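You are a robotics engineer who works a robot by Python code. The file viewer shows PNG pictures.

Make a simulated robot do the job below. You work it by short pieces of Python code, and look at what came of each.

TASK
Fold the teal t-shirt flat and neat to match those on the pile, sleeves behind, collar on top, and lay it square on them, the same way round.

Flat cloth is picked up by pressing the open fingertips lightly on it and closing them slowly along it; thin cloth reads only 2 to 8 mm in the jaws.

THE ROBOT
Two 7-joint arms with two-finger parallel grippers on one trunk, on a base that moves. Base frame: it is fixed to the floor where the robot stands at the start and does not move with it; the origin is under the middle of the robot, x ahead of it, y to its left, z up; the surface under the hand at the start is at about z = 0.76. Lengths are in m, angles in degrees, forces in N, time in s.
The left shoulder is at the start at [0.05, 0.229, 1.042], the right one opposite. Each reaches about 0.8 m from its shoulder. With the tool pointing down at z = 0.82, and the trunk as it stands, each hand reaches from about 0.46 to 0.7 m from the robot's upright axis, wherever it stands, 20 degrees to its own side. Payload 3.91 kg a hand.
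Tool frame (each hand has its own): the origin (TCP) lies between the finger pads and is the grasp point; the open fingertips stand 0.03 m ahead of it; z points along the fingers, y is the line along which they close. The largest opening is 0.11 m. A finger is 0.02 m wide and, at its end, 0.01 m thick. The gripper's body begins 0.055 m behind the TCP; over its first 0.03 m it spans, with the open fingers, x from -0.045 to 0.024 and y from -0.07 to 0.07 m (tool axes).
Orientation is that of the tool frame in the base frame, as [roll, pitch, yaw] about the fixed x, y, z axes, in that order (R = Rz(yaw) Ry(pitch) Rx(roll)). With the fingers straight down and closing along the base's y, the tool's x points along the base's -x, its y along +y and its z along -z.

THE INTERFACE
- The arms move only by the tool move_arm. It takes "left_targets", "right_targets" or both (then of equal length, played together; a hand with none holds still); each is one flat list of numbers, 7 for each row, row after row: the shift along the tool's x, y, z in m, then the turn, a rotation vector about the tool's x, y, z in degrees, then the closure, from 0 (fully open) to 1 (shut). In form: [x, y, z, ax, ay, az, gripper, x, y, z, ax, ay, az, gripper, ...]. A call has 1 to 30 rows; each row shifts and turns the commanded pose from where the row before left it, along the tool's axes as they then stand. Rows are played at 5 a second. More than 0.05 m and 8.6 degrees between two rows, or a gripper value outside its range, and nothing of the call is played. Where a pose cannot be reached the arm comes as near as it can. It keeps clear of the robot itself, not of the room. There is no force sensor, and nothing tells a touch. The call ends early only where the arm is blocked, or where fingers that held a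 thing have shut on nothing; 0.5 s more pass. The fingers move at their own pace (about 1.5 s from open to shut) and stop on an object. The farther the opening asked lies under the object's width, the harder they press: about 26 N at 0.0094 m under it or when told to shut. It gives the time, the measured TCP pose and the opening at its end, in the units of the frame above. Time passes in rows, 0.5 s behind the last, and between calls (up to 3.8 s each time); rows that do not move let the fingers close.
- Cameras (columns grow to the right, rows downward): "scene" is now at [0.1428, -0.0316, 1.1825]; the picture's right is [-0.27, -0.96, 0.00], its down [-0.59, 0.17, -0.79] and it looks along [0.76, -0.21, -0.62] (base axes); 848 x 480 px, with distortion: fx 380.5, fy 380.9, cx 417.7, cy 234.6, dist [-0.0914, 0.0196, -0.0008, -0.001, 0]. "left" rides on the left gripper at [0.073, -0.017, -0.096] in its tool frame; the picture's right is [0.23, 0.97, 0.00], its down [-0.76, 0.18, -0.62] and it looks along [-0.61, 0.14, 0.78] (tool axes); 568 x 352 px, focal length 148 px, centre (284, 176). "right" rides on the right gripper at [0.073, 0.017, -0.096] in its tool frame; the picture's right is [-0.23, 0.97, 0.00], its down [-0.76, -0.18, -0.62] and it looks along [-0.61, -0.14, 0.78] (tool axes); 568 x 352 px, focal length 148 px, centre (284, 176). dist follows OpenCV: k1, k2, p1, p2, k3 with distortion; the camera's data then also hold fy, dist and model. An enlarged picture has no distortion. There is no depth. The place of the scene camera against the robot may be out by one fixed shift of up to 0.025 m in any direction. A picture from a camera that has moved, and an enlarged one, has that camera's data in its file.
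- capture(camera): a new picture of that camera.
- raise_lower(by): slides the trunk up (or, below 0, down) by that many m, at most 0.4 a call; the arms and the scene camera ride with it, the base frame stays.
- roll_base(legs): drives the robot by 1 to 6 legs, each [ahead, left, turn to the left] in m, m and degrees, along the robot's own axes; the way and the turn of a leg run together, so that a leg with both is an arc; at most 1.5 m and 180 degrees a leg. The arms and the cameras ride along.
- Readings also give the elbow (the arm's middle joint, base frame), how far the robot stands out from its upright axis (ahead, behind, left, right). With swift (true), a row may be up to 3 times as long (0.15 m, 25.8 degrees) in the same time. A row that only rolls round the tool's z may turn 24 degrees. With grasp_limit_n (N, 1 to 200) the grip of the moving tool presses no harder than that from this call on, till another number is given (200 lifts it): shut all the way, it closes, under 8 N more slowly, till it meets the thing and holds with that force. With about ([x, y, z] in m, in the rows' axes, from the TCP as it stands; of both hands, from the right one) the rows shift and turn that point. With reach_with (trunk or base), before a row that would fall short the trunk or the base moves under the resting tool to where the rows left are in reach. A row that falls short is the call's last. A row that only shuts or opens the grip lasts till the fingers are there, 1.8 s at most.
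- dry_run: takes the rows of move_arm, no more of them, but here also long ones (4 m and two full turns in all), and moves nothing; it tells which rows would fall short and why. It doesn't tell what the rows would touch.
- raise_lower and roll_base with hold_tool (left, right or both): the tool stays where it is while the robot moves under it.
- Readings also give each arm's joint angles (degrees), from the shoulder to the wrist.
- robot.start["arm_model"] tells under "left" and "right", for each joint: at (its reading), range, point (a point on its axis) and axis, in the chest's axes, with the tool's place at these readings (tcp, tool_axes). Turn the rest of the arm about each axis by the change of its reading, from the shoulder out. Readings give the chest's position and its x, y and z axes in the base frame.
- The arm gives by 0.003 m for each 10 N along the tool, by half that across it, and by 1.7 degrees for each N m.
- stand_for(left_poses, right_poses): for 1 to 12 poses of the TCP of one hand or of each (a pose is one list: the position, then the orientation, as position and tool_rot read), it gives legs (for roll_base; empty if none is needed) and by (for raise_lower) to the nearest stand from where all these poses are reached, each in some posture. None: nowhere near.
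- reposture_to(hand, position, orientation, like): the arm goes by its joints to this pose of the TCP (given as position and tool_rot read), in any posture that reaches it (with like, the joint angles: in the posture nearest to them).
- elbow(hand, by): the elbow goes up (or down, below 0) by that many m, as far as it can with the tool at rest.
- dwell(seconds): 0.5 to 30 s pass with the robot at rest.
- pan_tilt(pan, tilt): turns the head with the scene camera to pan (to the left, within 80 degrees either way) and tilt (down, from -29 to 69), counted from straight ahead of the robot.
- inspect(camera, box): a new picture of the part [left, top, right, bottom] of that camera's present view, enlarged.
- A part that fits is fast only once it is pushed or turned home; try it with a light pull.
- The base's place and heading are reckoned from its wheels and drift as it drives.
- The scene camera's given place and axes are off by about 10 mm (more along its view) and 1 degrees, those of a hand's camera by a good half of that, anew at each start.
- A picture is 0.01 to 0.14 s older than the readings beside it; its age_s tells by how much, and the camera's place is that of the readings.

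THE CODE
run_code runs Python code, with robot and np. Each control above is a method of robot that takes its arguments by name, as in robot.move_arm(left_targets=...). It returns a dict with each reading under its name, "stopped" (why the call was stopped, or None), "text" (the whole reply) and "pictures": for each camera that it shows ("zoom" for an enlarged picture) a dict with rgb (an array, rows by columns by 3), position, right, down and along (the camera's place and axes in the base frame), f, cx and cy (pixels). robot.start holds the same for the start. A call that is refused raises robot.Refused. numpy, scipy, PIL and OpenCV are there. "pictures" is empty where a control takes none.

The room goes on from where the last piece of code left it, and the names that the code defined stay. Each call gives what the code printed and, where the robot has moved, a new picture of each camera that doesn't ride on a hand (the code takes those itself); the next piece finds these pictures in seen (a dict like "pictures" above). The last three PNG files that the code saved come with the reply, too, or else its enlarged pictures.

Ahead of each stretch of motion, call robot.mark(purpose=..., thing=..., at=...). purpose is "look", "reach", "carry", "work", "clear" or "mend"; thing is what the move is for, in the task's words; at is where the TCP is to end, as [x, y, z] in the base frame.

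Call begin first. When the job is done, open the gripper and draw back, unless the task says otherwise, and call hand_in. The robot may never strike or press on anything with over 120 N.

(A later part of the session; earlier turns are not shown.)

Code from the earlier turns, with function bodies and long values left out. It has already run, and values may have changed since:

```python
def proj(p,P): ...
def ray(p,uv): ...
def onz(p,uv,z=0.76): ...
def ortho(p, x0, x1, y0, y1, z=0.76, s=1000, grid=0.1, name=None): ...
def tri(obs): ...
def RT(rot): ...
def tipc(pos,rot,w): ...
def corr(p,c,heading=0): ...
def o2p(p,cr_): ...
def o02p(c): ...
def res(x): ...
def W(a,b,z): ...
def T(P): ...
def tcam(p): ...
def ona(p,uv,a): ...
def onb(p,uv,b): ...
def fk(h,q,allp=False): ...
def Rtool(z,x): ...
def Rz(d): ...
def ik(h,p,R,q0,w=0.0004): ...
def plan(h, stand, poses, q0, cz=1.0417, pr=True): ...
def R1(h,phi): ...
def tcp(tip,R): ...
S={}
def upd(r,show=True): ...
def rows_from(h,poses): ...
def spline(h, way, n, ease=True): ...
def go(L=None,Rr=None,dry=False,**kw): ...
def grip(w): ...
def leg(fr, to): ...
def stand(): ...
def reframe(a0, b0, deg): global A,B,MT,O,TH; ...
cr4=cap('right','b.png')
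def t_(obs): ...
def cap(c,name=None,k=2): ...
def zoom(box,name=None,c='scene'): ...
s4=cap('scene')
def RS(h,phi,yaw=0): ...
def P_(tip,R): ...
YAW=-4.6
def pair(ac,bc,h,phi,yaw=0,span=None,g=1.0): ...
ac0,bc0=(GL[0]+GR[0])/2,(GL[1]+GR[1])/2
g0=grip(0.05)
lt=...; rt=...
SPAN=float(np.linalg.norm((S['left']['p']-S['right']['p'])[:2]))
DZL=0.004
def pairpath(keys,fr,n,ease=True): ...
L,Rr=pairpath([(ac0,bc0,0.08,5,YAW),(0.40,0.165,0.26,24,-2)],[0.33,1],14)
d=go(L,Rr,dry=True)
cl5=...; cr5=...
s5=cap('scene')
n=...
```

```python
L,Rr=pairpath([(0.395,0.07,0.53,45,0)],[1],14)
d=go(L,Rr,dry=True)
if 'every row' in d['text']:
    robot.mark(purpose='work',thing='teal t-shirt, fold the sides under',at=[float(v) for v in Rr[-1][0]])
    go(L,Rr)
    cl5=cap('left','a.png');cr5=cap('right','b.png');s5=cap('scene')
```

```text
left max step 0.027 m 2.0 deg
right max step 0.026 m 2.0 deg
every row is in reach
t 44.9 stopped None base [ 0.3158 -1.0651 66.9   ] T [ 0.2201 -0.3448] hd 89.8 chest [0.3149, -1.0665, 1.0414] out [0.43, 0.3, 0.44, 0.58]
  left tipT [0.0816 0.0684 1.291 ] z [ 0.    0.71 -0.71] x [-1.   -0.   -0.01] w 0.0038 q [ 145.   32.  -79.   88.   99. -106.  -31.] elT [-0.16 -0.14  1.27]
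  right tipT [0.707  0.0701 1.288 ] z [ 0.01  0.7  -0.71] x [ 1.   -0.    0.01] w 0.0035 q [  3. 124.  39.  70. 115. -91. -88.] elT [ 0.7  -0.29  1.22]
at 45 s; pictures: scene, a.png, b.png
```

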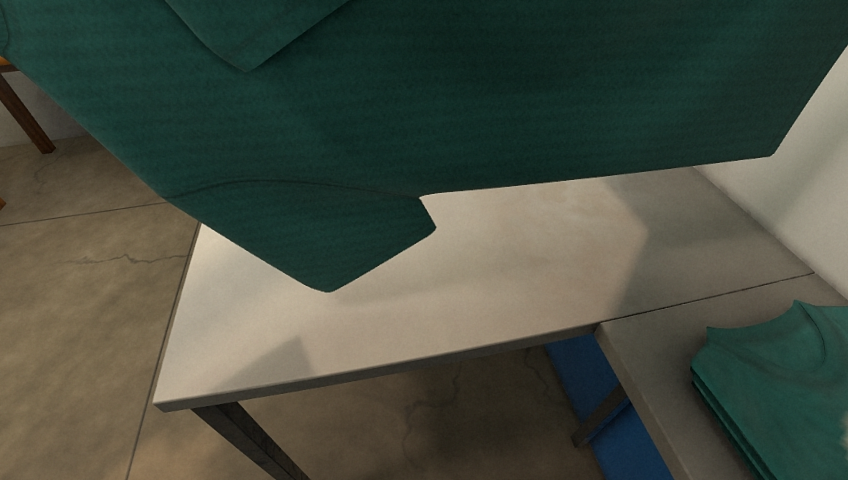

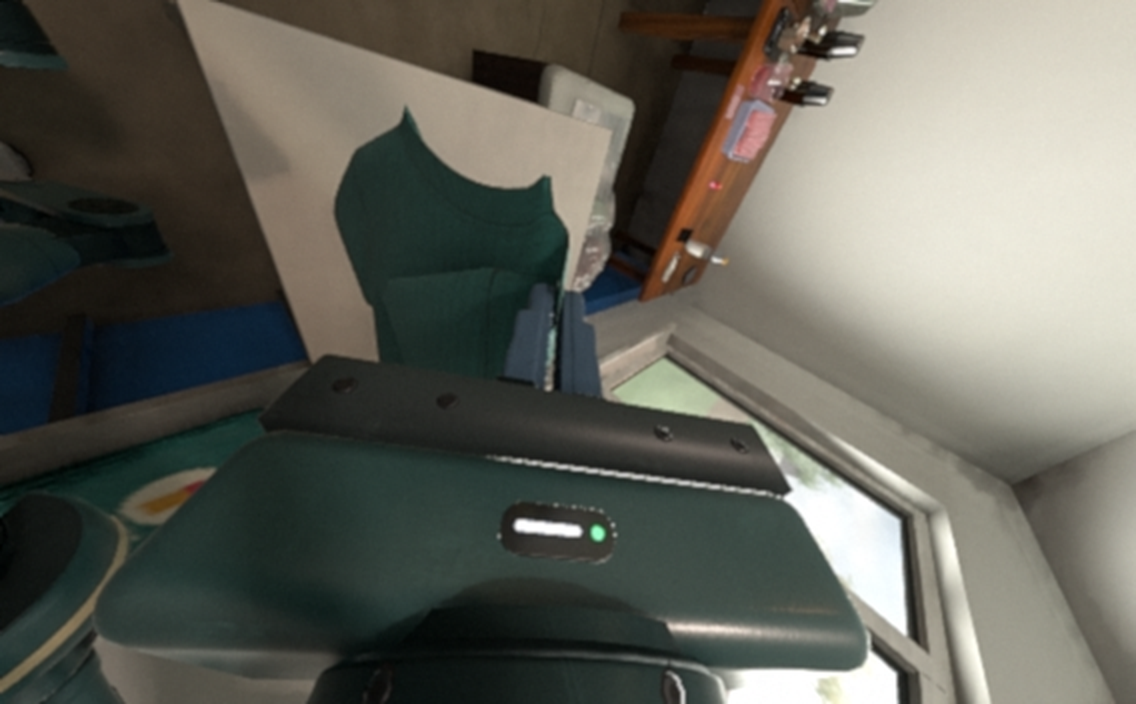

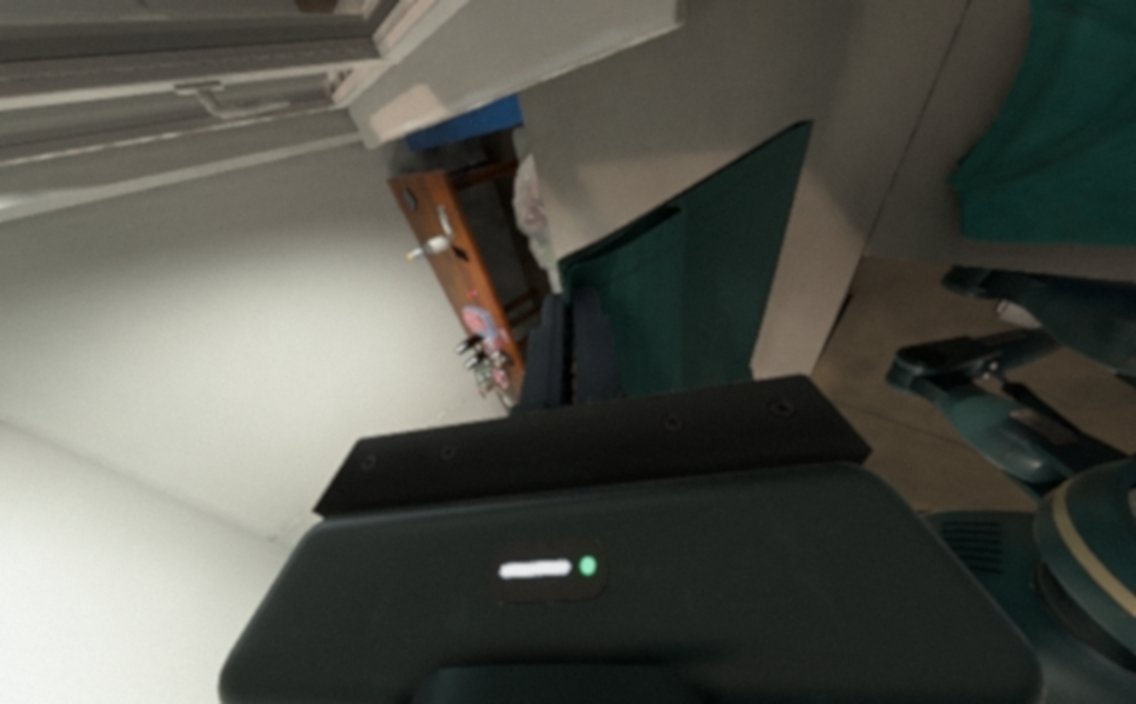

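```python
print('far sleeve tip',t_([(s5,(328,292)),(cl5,(335/2,208/2))]))
print('far hem corner',t_([(s5,(773,155)),(cr5,(811/2,121/2))]))
print('near sleeve tip',t_([(s5,(246,71)),(cl5,(382/2,280/2))]))
for b in (0.07,0.08,0.09): print(b,onb(s5,[(328,292),(436,230),(420,196),(600,177),(773,155),(163,198)],b))
```

```text
far sleeve tip (array([0.2003, 0.0881, 0.7935]), [array([ 1.7, -2.2]), array([-1.1, -0.9])])
far hem corner (array([0.7228, 0.0634, 0.9301]), [array([-0.5, -0.3]), array([ 0.4, -0.2])])
near sleeve tip (array([0.1882, 0.0609, 1.0613]), [array([-2.8,  3.2]), array([0.9, 1.1])])
0.07 [[0.2011 0.07   0.8129]
 [0.323  0.07   0.8843]
 [0.3066 0.07   0.9315]
 [0.4966 0.07   0.9249]
 [0.7359 0.07   0.9238]
 [0.0929 0.07   0.9677]]
0.08 [[0.1992 0.08   0.8002]
 [0.3257 0.08   0.8742]
 [0.3086 0.08   0.9233]
 [0.5057 0.08   0.9164]
 [0.7538 0.08   0.9153]
 [0.0871 0.08   0.9608]]
0.09 [[0.1974 0.09   0.7876]
 [0.3284 0.09   0.8642]
 [0.3107 0.09   0.915 ]
 [0.5148 0.09   0.9079]
 [0.7718 0.09   0.9067]
 [0.0812 0.09   0.9538]]
at 45 s; pictures: none, as the robot has not moved
```

```python
L,Rr=pairpath([(0.395,0.082,0.497,46,0),(0.395,0.142,0.452,47,0),(0.395,0.232,0.362,48,0),(0.395,0.345,0.262,48,0)],[0.10,0.31,0.64,1],22)
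d=go(L,Rr,dry=True)
if 'every row' in d['text']:
    robot.mark(purpose='work',thing='teal t-shirt, lay the far side down',at=[float(v) for v in Rr[-1][0]])
    go(L,Rr)
    cl5=cap('left','a.png');cr5=cap('right','b.png');s5=cap('scene')
    ortho(tcam(s5),-0.05,0.9,-0.1,0.55,z=0.761,s=1000,grid=0.05,name='c.png');
```

```text
left max step 0.023 m 0.4 deg
right max step 0.023 m 0.5 deg
every row is in reach
t 50.3 stopped None base [ 0.3158 -1.0651 66.9   ] T [ 0.2201 -0.3448] hd 89.8 chest [0.3149, -1.0665, 1.0418] out [0.7, 0.3, 0.42, 0.58]
  left tipT [0.0818 0.346  1.0251] z [-0.    0.75 -0.67] x [-1. -0. -0.] w 0.0038 q [110.  27. -97.  76.  68. -66. -34.] elT [-0.13 -0.03  1.14]
  right tipT [0.7063 0.3462 1.021 ] z [-0.    0.74 -0.67] x [ 1.  0. -0.] w 0.0035 q [-53. 131.  44.  56. 122. -42. -94.] elT [ 0.67 -0.12  1.16]
at 51 s; pictures: scene, a.png, b.png, c.png
```

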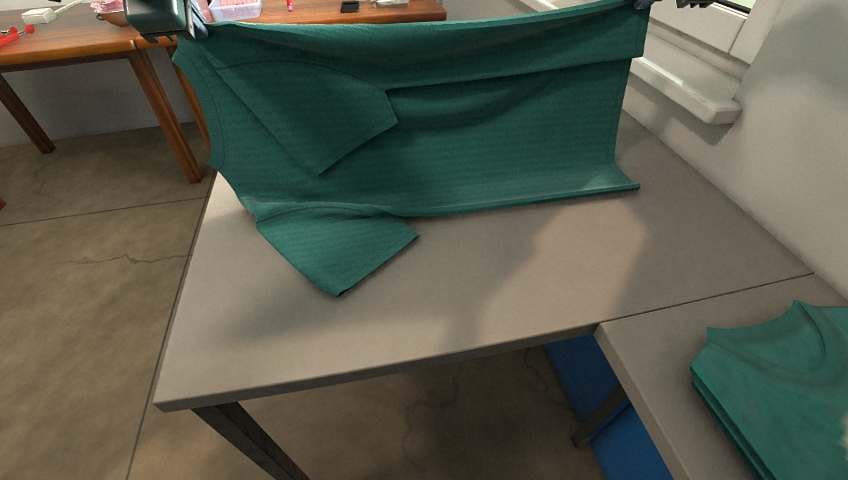

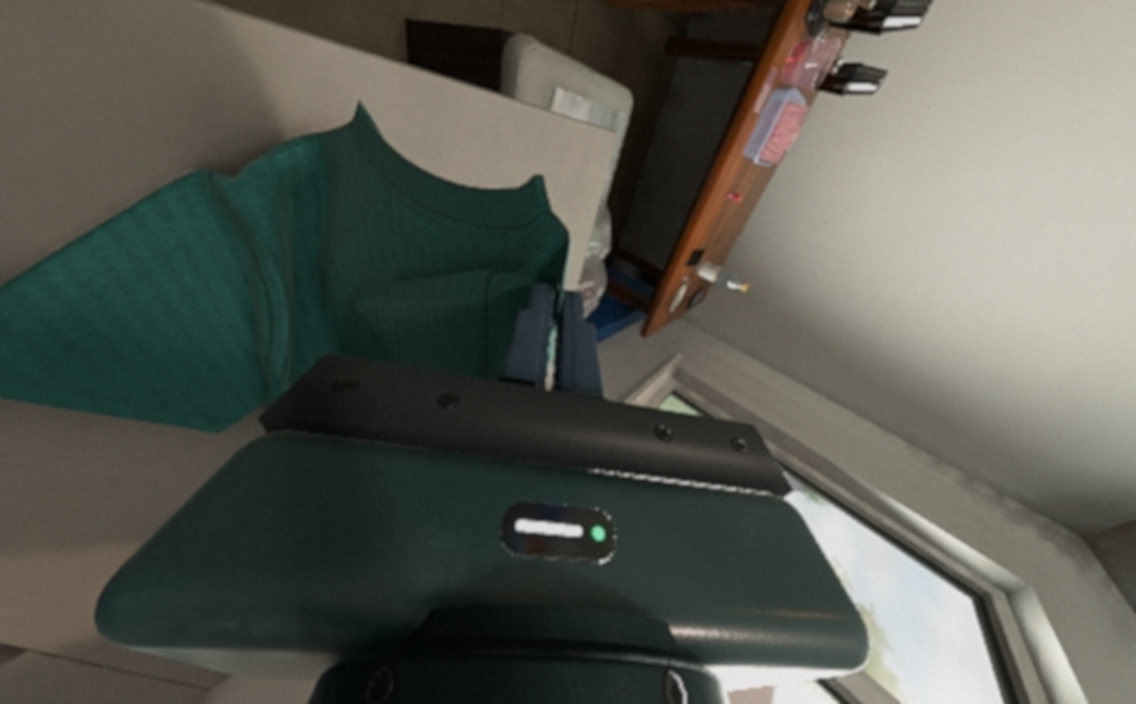

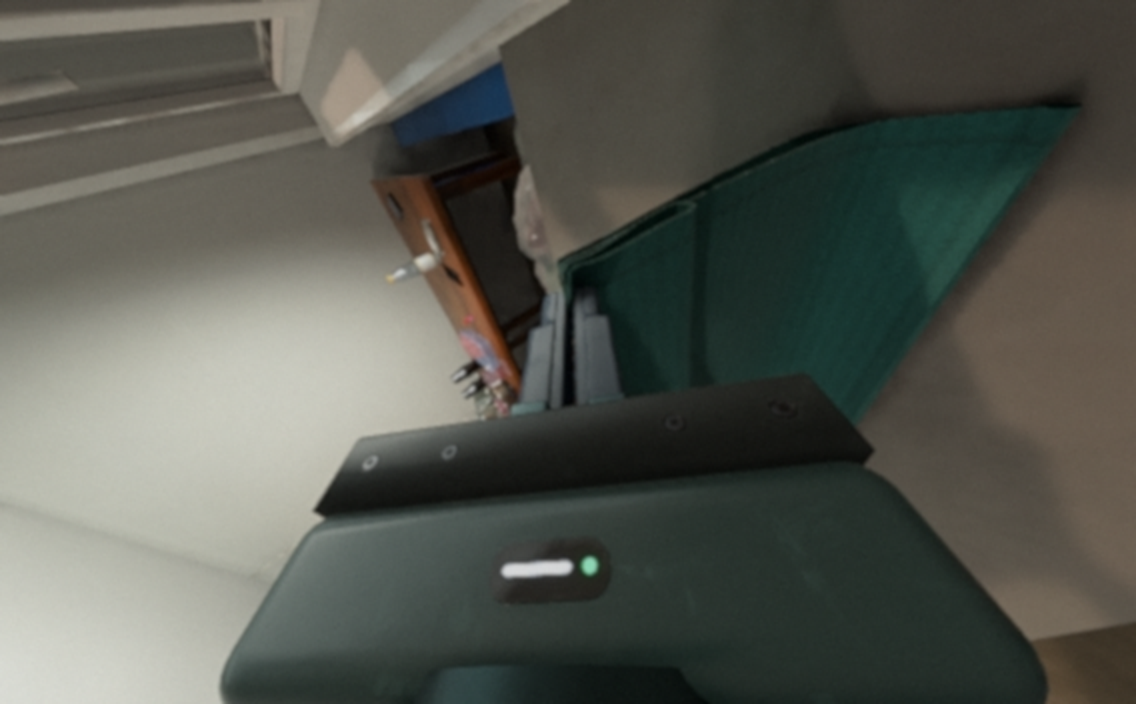

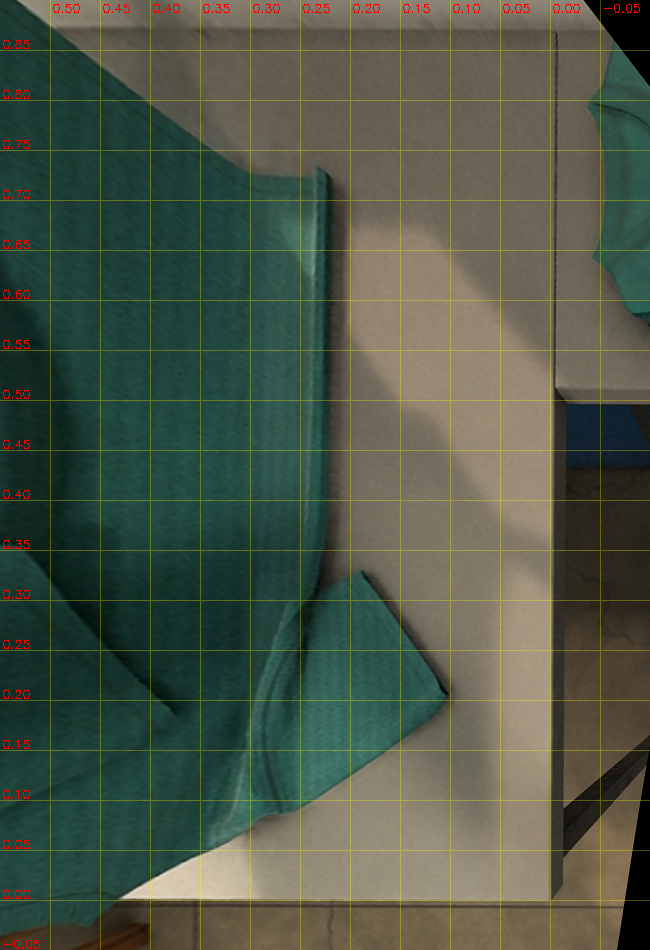

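```python
zoom([225,170,435,300],'a.png');zoom([530,140,672,220],'b.png');zoom([400,20,568,124],'c.png',c='right');
```

```text
at 52 s; pictures: a.png, b.png, c.png
```

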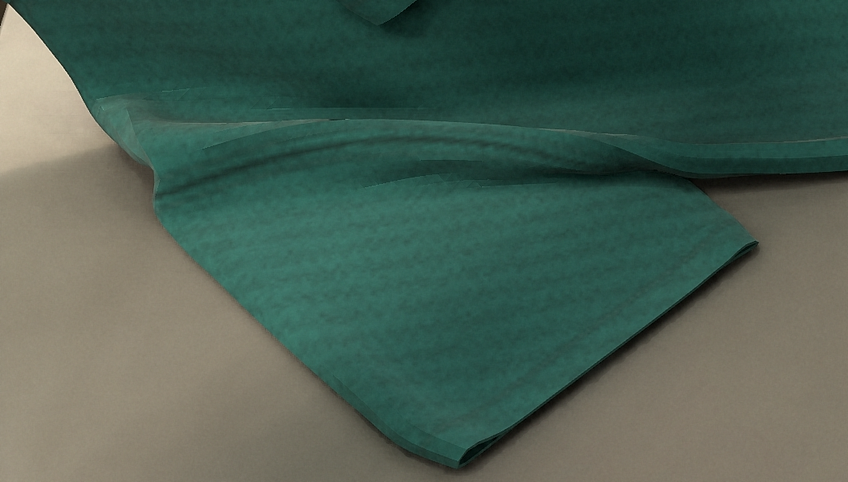

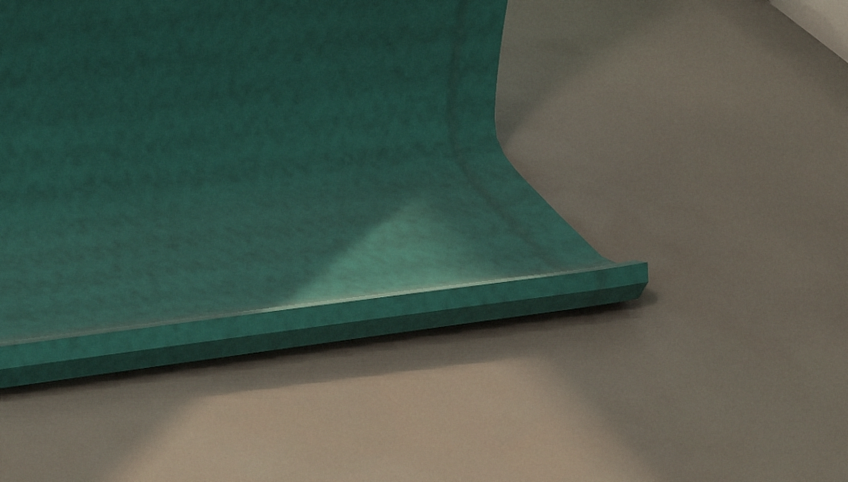

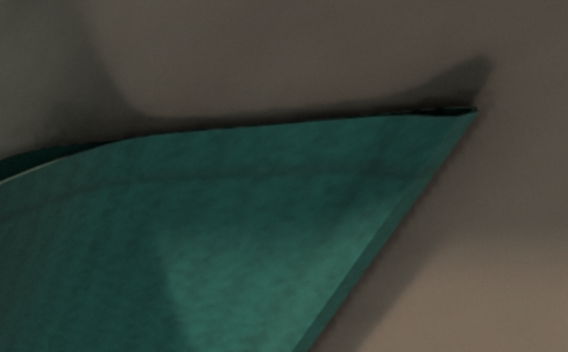

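```python
L,Rr=pairpath([(0.395,0.125,0.063,34,0)],[1],18)
d=go(L,Rr,dry=True)
if 'every row' in d['text']:
    robot.mark(purpose='work',thing='teal t-shirt, lay the chest over the sleeves',at=[float(v) for v in Rr[-1][0]])
    go(L,Rr)
    cl5=cap('left','a.png');cr5=cap('right','b.png');s5=cap('scene')
    ortho(tcam(s5),-0.05,0.9,-0.1,0.55,z=0.767,s=1000,grid=0.05,name='c.png');
```

```text
left max step 0.021 m 1.0 deg
right max step 0.021 m 1.0 deg
every row is in reach
t 55.7 stopped None base [ 0.3158 -1.0651 66.9   ] T [ 0.2201 -0.3448] hd 89.8 chest [0.3146, -1.0666, 1.0428] out [0.48, 0.3, 0.49, 0.59]
  left tipT [0.0806 0.1245 0.8256] z [-0.    0.56 -0.83] x [-1.    0.    0.01] w 0.0038 q [  99.   43. -107.  126.   54.  -76.    0.] elT [-0.21 -0.06  1.07]
  right tipT [0.7072 0.126  0.8208] z [-0.    0.56 -0.83] x [ 1. -0. -0.] w 0.0035 q [-16.  78.  18. 106.  71. -62. -76.] elT [ 0.75 -0.29  0.98]
at 56 s; pictures: scene, a.png, b.png, c.png
```

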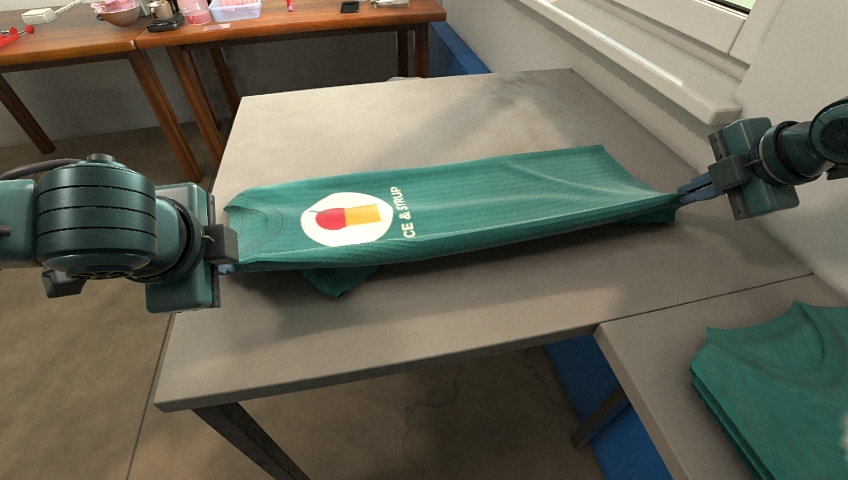

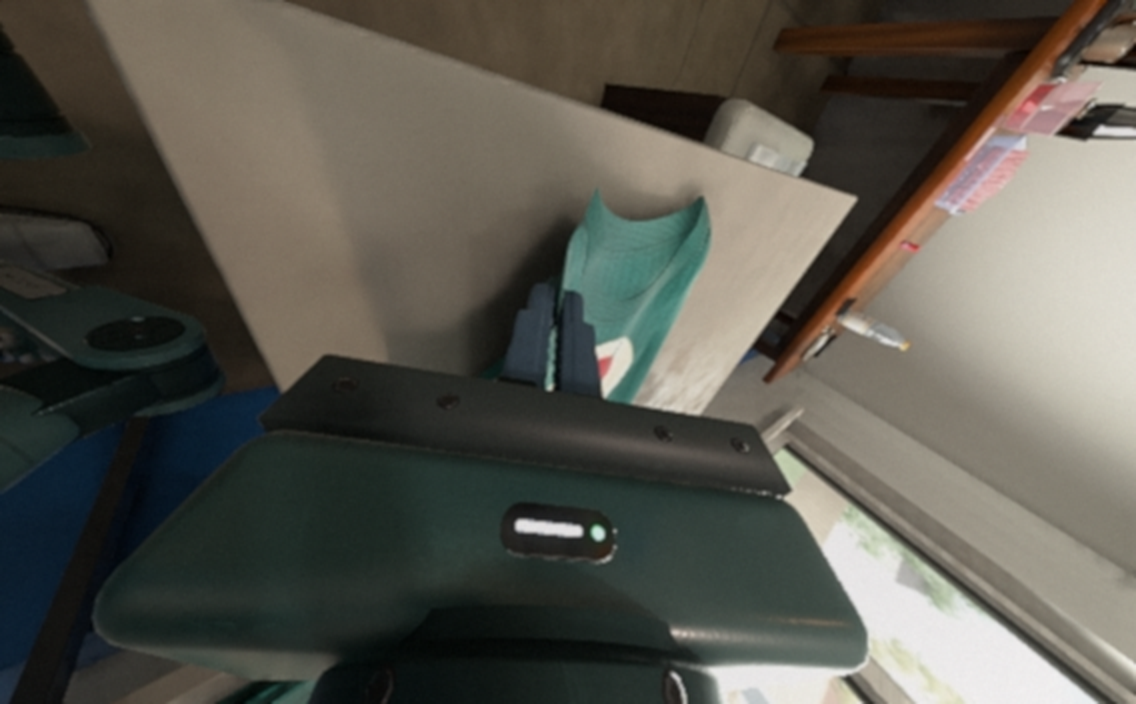

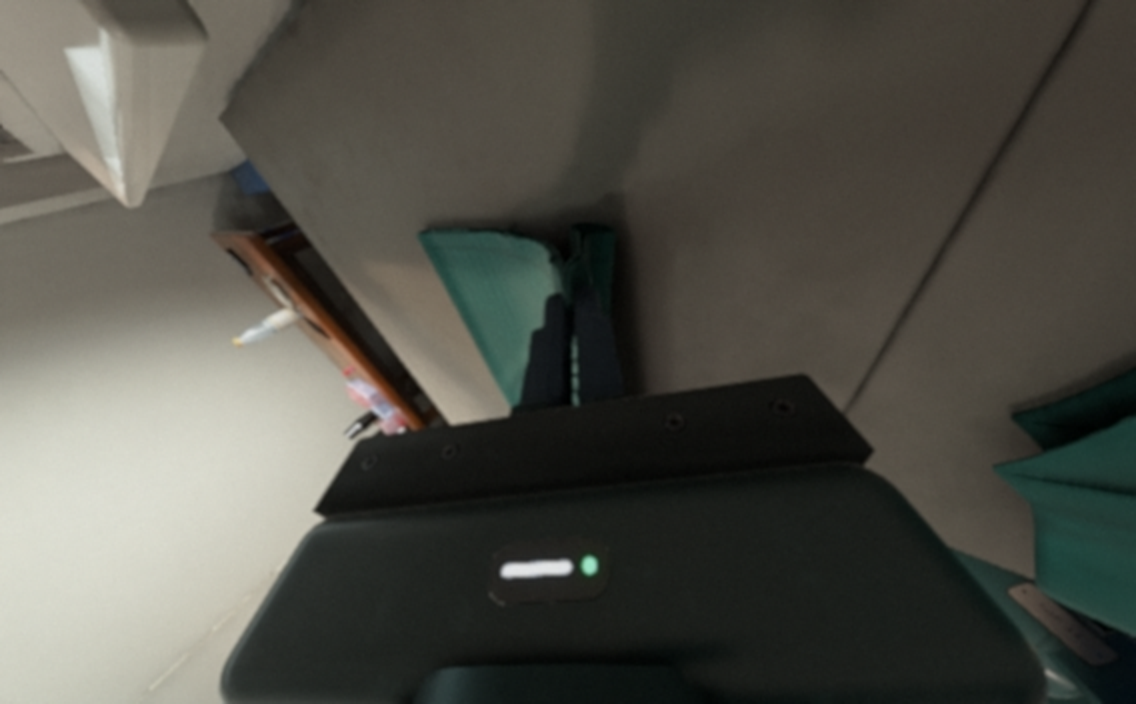

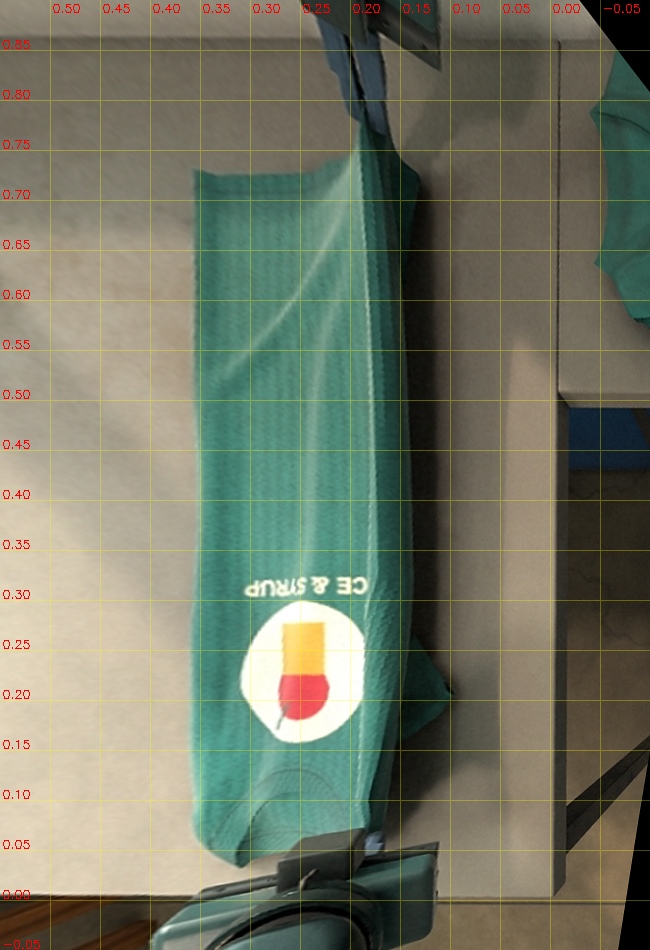

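```python
za=zoom([195,85,335,172],'a.png',c='right');zb=zoom([570,130,730,240],'b.png');zc=zoom([265,80,385,155],'c.png',c='left')
print('far hem fold',t_([(s5,(602,145)),(cr5,(420/2,234/2))]))
print('near hem bottom',t_([(s5,(677,221)),(cr5,(614/2,230/2))]))
```

```text
far hem fold (array([0.7216, 0.3419, 0.7686]), [array([-0.4,  2.3]), array([-2.3,  0.4])])
near hem bottom (array([0.7235, 0.124 , 0.7704]), [array([0.3, 0.8]), array([-1.1,  0.4])])
at 56 s; pictures: a.png, b.png, c.png
```

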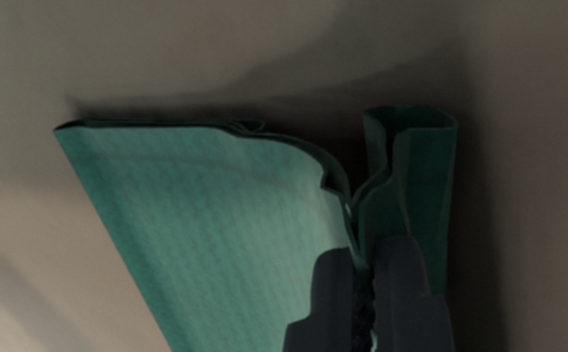

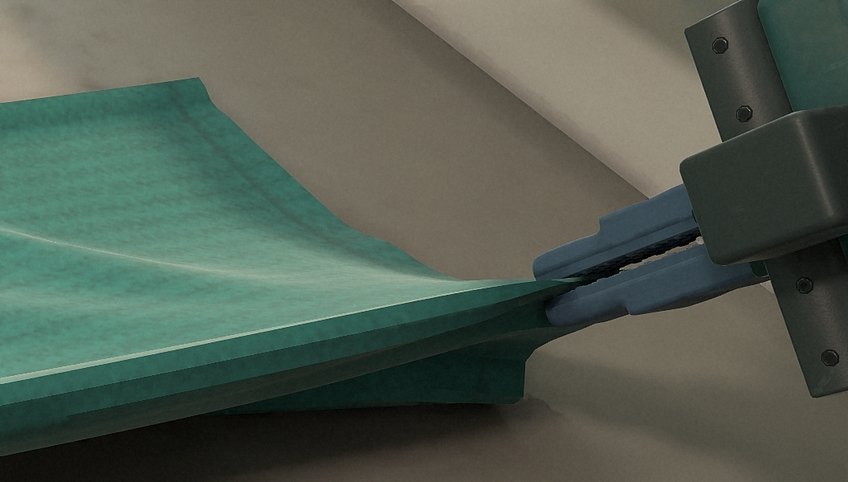

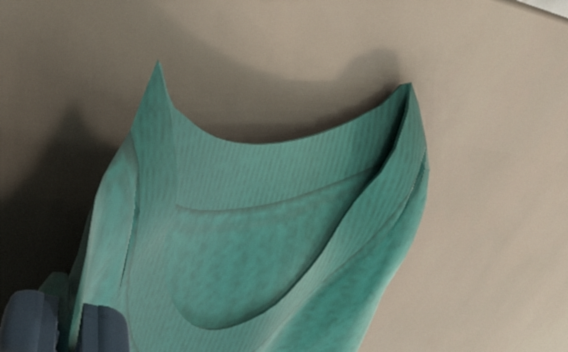

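```python
print('hem profile',ona(za,[(55,128),(75,122),(150,127),(225,127),(265,124),(300,150),(330,185),(355,215),(367,110),(455,113),(457,127),(385,175),(370,265)],0.724).round(3))
print('collar tips',t_([(zc,(409,84)),(s5,(223,208))]))
zd=zoom([215,165,425,284],'a.png')
ortho(tcam(zd),0.0,0.4,0.05,0.42,z=0.772,s=2000,grid=0.05,name='b.png');
```

```text
hem profile [[0.724 0.333 0.771]
 [0.724 0.326 0.764]
 [0.724 0.259 0.772]
 [0.724 0.214 0.773]
 [0.724 0.196 0.77 ]
 [0.724 0.163 0.791]
 [0.724 0.136 0.812]
 [0.724 0.119 0.825]
 [0.724 0.159 0.76 ]
 [0.724 0.125 0.764]
 [0.724 0.119 0.775]
 [0.724 0.124 0.805]
 [0.724 0.103 0.843]]
collar tips (array([0.033 , 0.308 , 0.7675]), [array([2.6, 0.1]), array([0.3, 0.5])])
at 56 s; pictures: a.png, b.png
```

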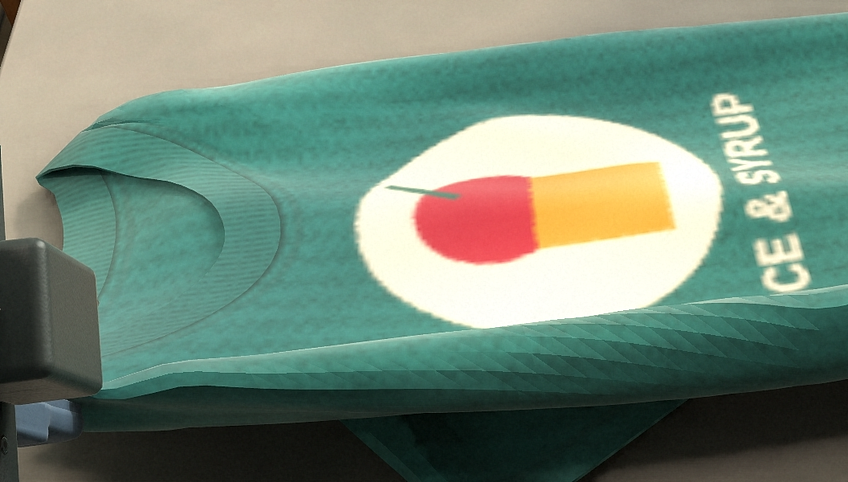

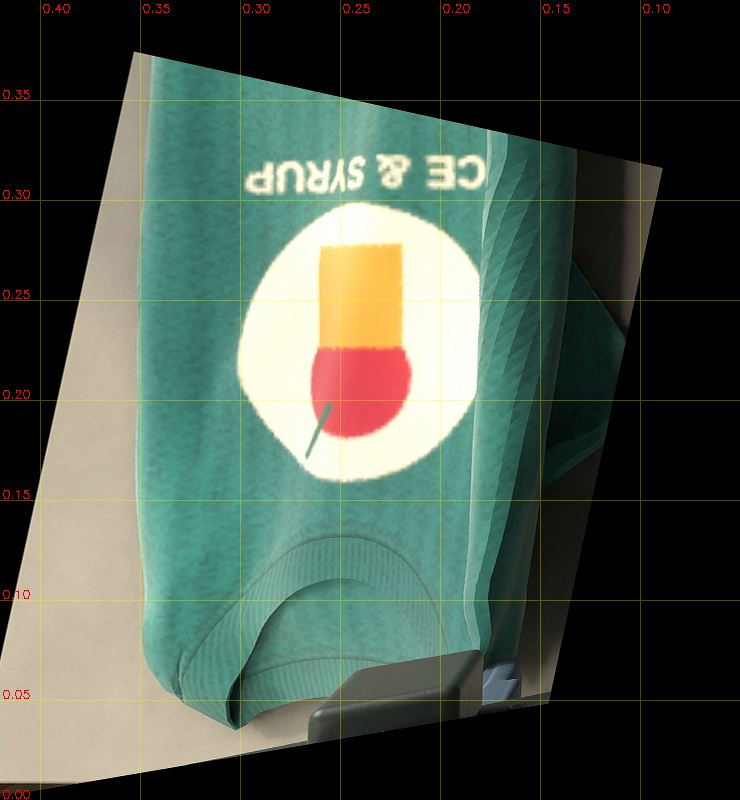

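```python
L,Rr=pairpath([(0.395,0.088,0.042,32,0),(0.395,0.058,0.016,30,0)],[0.52,1],8)
d=go(L,Rr,dry=True)
if 'every row' in d['text']:
    robot.mark(purpose='work',thing='teal t-shirt, lay the near fold down',at=[float(v) for v in Rr[-1][0]])
    go(L,Rr)
    s5=cap('scene');za=zoom([160,85,360,209],'a.png',c='right');zc=zoom([240,70,420,182],'b.png',c='left')
    ortho(tcam(s5),-0.05,0.9,-0.1,0.55,z=0.770,s=1000,grid=0.05,name='c.png');
```

```text
left max step 0.013 m 0.7 deg
right max step 0.013 m 0.7 deg
every row is in reach
t 58.3 stopped None base [ 0.3158 -1.0651 66.9   ] T [ 0.2201 -0.3448] hd 89.8 chest [0.3148, -1.0666, 1.0438] out [0.42, 0.3, 0.49, 0.59]
  left tipT [0.0827 0.0583 0.778 ] z [ 0.    0.5  -0.87] x [-1.  0. -0.] w 0.0038 q [  93.   43. -111.  135.   48.  -78.   10.] elT [-0.21 -0.06  1.05]
  right tipT [0.7082 0.0576 0.7733] z [ 0.    0.5  -0.87] x [1. 0. 0.] w 0.0035 q [-30.  62.  34. 114.  64. -71. -82.] elT [ 0.73 -0.35  0.92]
at 58 s; pictures: scene, a.png, b.png, c.png
```

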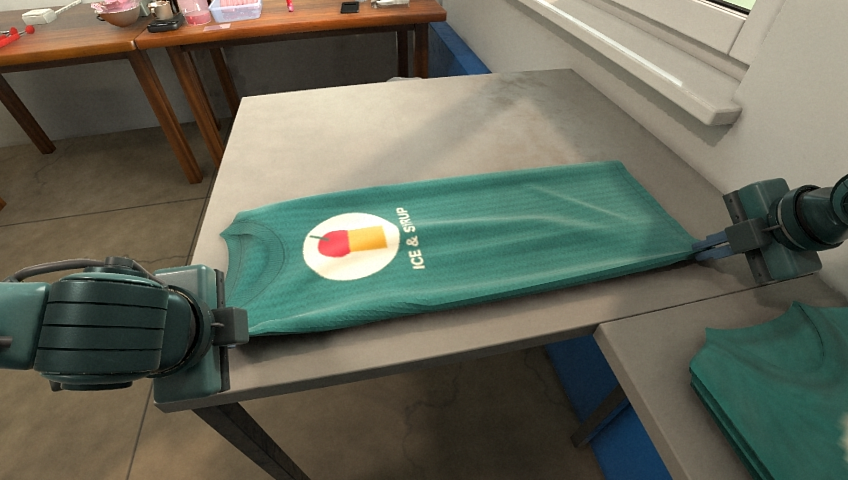

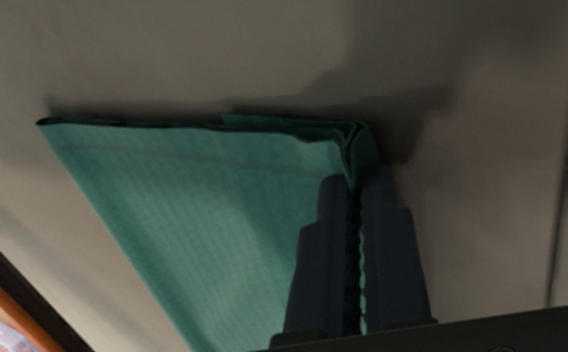

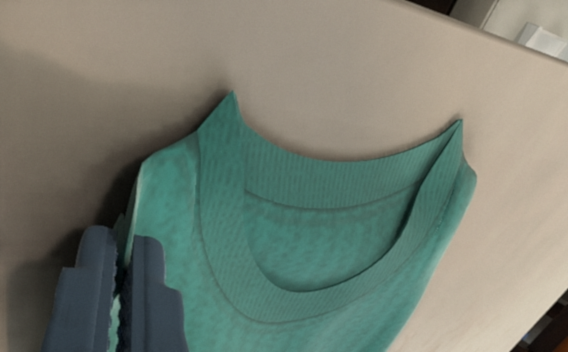

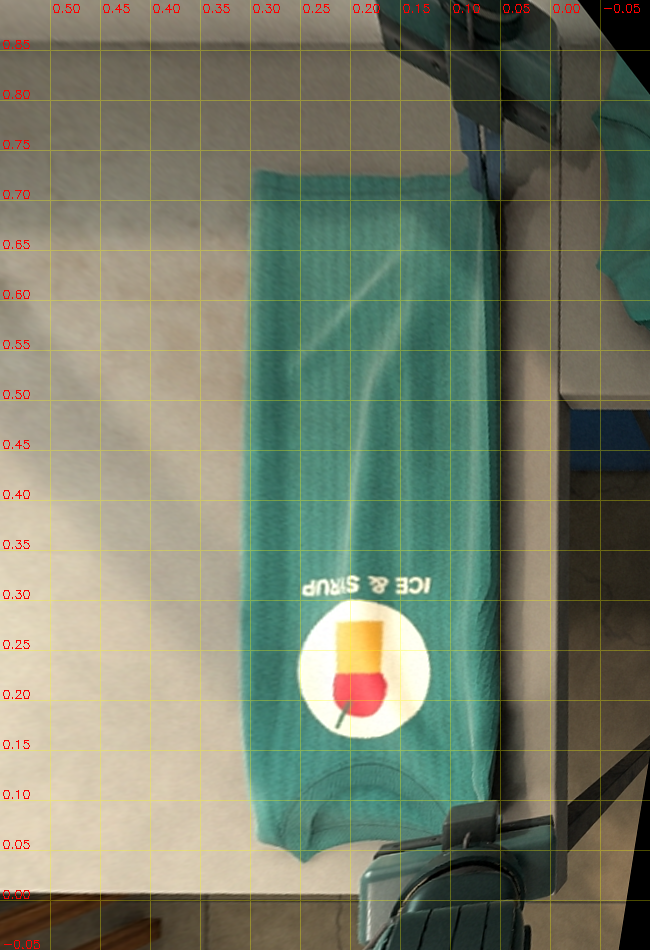

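```python
print('far hem fold',t_([(s5,(620,161)),(za,(37,122))]))
print('hem profile',ona(za,[(37,122),(130,125),(224,116),(224,126),(360,122),(352,190)],0.725).round(3))
print('collar tip far',t_([(s5,(220,234)),(zc,(461,120))]),'near',T(onz(zc,[(233,91)],0.766)))
print('shoulder far fold',t_([(s5,(238,212)),(zc,(477,176))]))
# pile from the earlier right-hand picture and scene pictures
print('pile top collar tips', t_([(cr4,(756/2,200/2)),(s4,(707,328))]))
zq=zoom([570,130,730,280],'a.png')
ortho(tcam(cr4),0.5,0.9,-0.42,0.0,z=0.788,s=2000,grid=0.05,name='b.png');
ortho(tcam(s5),0.5,0.9,-0.42,0.0,z=0.785,s=2000,grid=0.05,name='c.png');
```

```text
far hem fold (array([0.7278, 0.2898, 0.7677]), [array([-0.7,  1.8]), array([-6.6,  0.3])])
hem profile [[0.725 0.298 0.761]
 [0.725 0.193 0.763]
 [0.725 0.134 0.752]
 [0.725 0.124 0.762]
 [0.725 0.058 0.757]
 [0.725 0.037 0.799]]
collar tip far (array([0.0332, 0.2568, 0.76  ]), [array([0.1, 0.1]), array([ 0.5, -0. ])]) near [[0.0331 0.0959 0.766 ]]
shoulder far fold (array([0.0585, 0.2935, 0.7682]), [array([0.1, 0.1]), array([ 0.4, -0. ])])
pile top collar tips (array([ 0.6255, -0.053 ,  0.7792]), [array([-0.9,  0.6]), array([1.5, 0.6])])
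at 58 s; pictures: a.png, b.png, c.png
```

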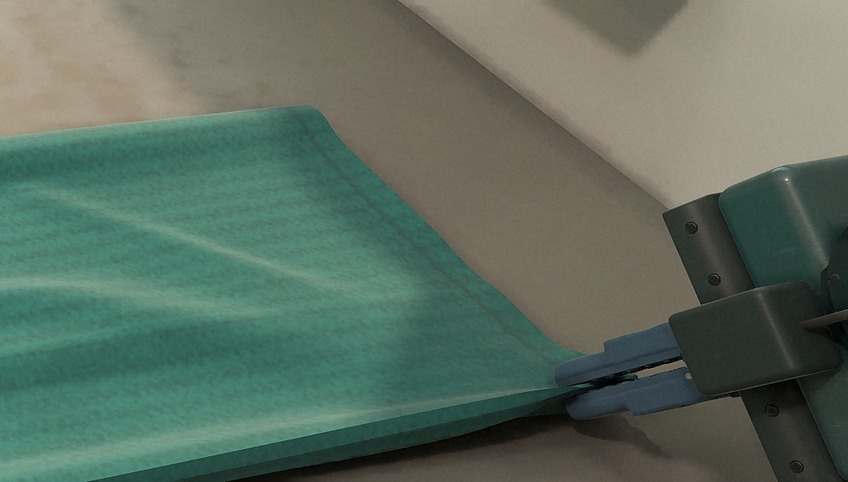

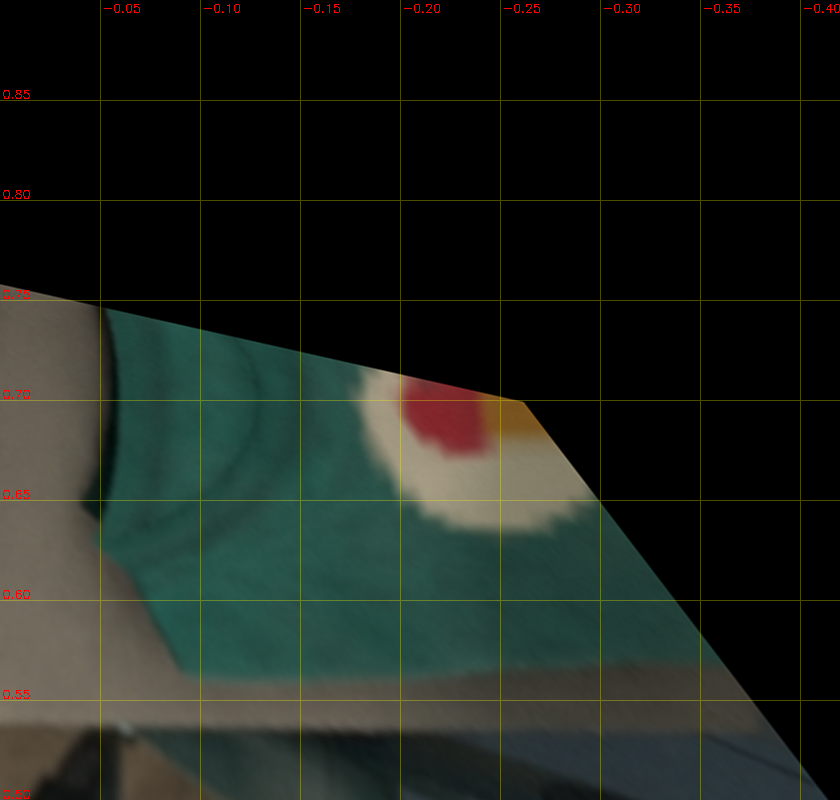

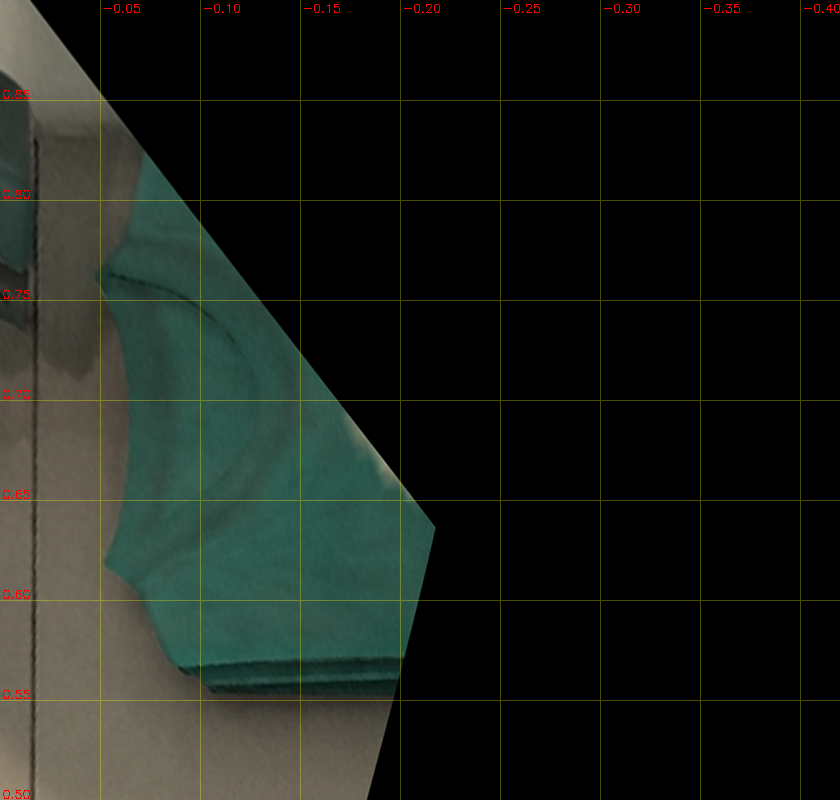

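```python
import time;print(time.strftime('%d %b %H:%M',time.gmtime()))
L,Rr=pairpath([(0.395,0.17,0.125,38,0),(0.395,0.285,0.25,48,0),(0.395,0.375,0.30,55,0)],[0.35,0.75,1],22)
d=go(L,Rr,dry=True)
if 'every row' in d['text']:
    robot.mark(purpose='mend',thing='teal t-shirt, far fold 2 cm too narrow',at=[float(v) for v in Rr[-1][0]])
    go(L,Rr)
    cl5=cap('left','a.png');cr5=cap('right','b.png');s5=cap('scene')
    ortho(tcam(s5),-0.05,0.9,-0.1,0.55,z=0.762,s=1000,grid=0.05,name='c.png');
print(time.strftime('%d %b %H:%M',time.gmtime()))
```

```text
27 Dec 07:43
left max step 0.025 m 1.5 deg
right max step 0.025 m 1.5 deg
every row is in reach
t 63.1 stopped None base [ 0.3158 -1.0651 66.9   ] T [ 0.2201 -0.3448] hd 89.8 chest [0.3149, -1.0663, 1.0416] out [0.73, 0.3, 0.41, 0.58]
  left tipT [0.0805 0.3752 1.0609] z [ 0.    0.82 -0.58] x [-1. -0. -0.] w 0.0038 q [110.  25. -96.  71.  64. -62. -35.] elT [-0.12 -0.02  1.14]
  right tipT [0.7082 0.3755 1.0578] z [-0.    0.82 -0.57] x [ 1.  0. -0.] w 0.0035 q [-56. 134.  48.  48. 125. -39. -99.] elT [ 0.66 -0.1   1.16]
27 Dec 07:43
at 64 s; pictures: scene, a.png, b.png, c.png
```

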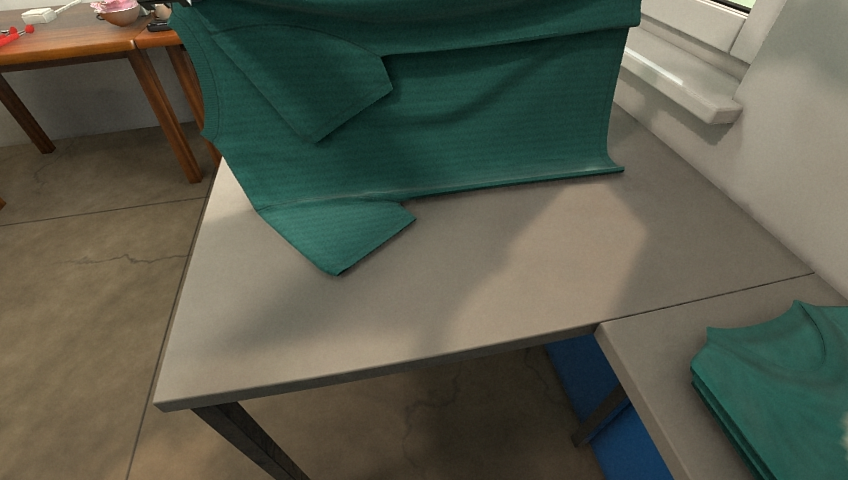

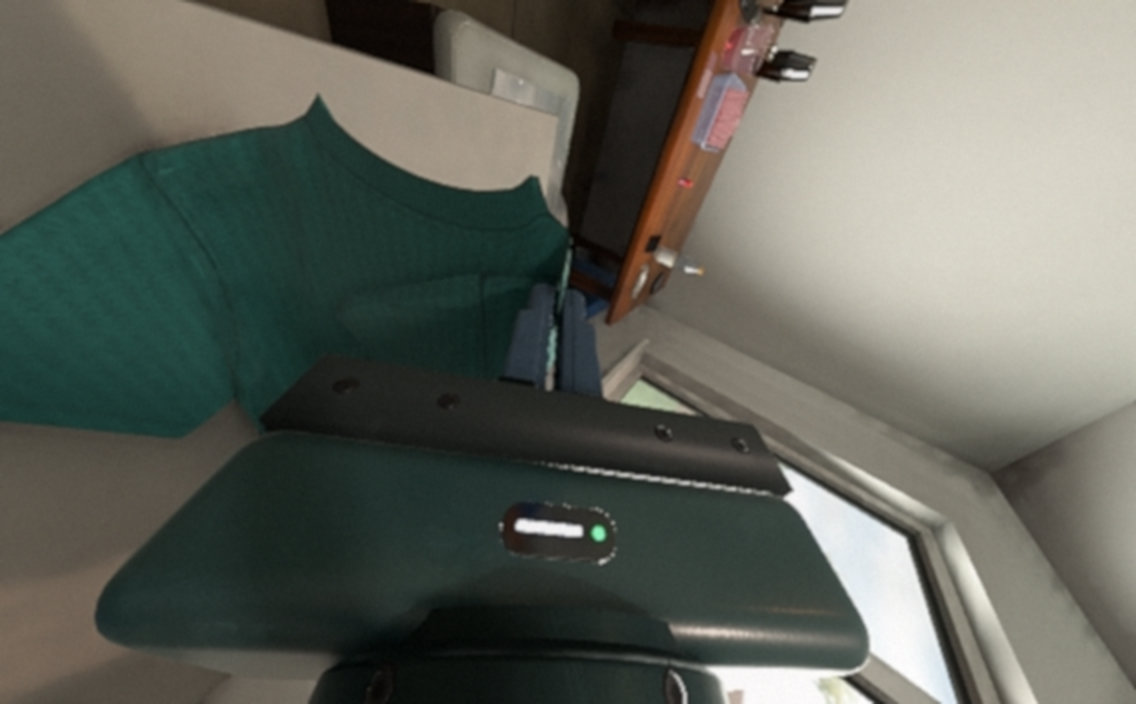

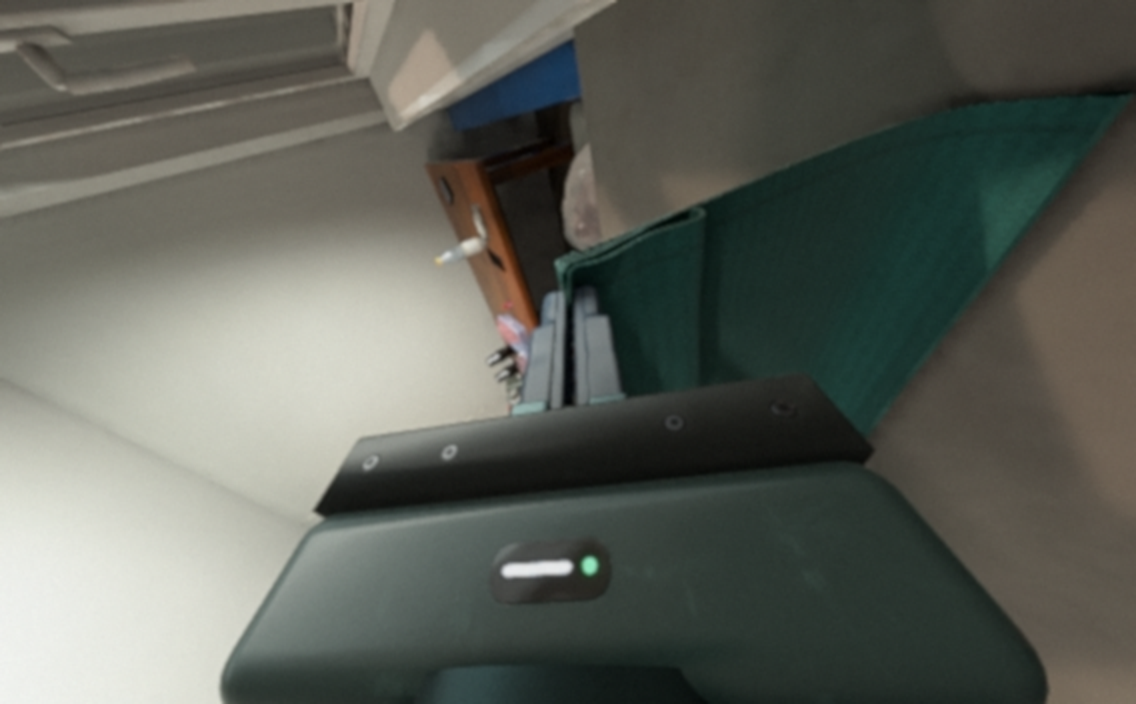

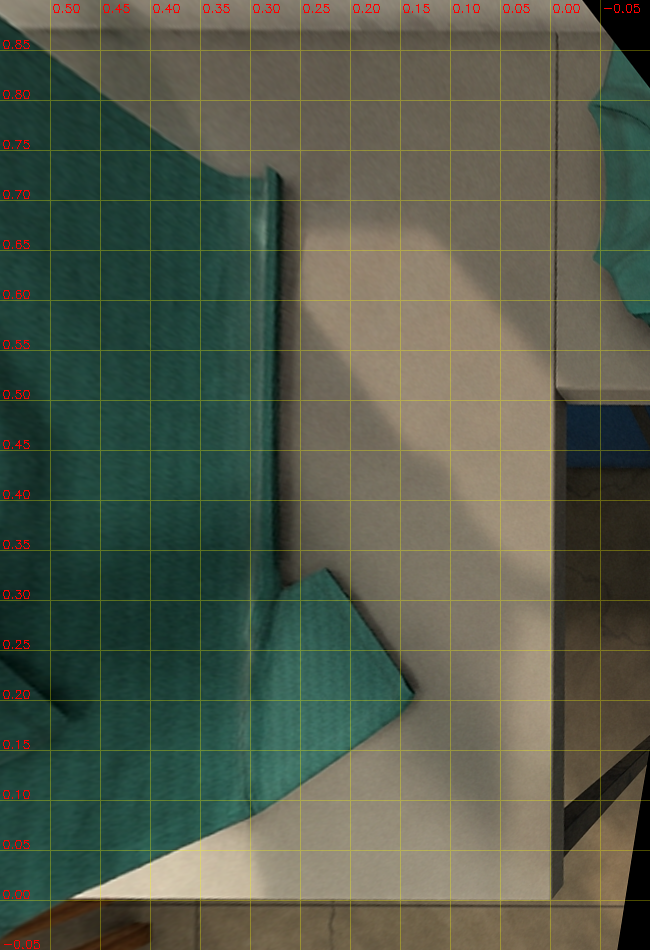

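```python
L,Rr=pairpath([(0.395,0.255,0.186,45,0),(0.395,0.130,0.063,34,0),(0.395,0.094,0.041,32,0),(0.395,0.064,0.016,30,0)],[0.39,0.80,0.90,1],24)
d=go(L,Rr,dry=True)
if 'every row' in d['text']:
    robot.mark(purpose='work',thing='teal t-shirt, lay the chest over the sleeves',at=[float(v) for v in Rr[-1][0]])
    go(L,Rr)
    s5=cap('scene');za=zoom([160,85,360,209],'a.png',c='right');zc=zoom([240,70,420,182],'b.png',c='left')
    ortho(tcam(s5),-0.05,0.9,-0.1,0.55,z=0.770,s=1000,grid=0.05,name='c.png');
```

```text
left max step 0.023 m 1.5 deg
right max step 0.023 m 1.5 deg
every row is in reach
t 69.5 stopped None base [ 0.3158 -1.0651 66.9   ] T [ 0.2201 -0.3448] hd 89.8 chest [0.3148, -1.0663, 1.0416] out [0.42, 0.3, 0.49, 0.59]
  left tipT [0.0834 0.064  0.7787] z [ 0.    0.5  -0.87] x [-1. -0. -0.] w 0.0038 q [  94.   43. -110.  134.   48.  -78.    9.] elT [-0.21 -0.06  1.05]
  right tipT [0.7073 0.0628 0.7758] z [-0.    0.5  -0.87] x [ 1.  0. -0.] w 0.0035 q [  6. 110. -38. 114.  84. -26. -66.] elT [ 0.74 -0.29  1.14]
at 70 s; pictures: scene, a.png, b.png, c.png
```

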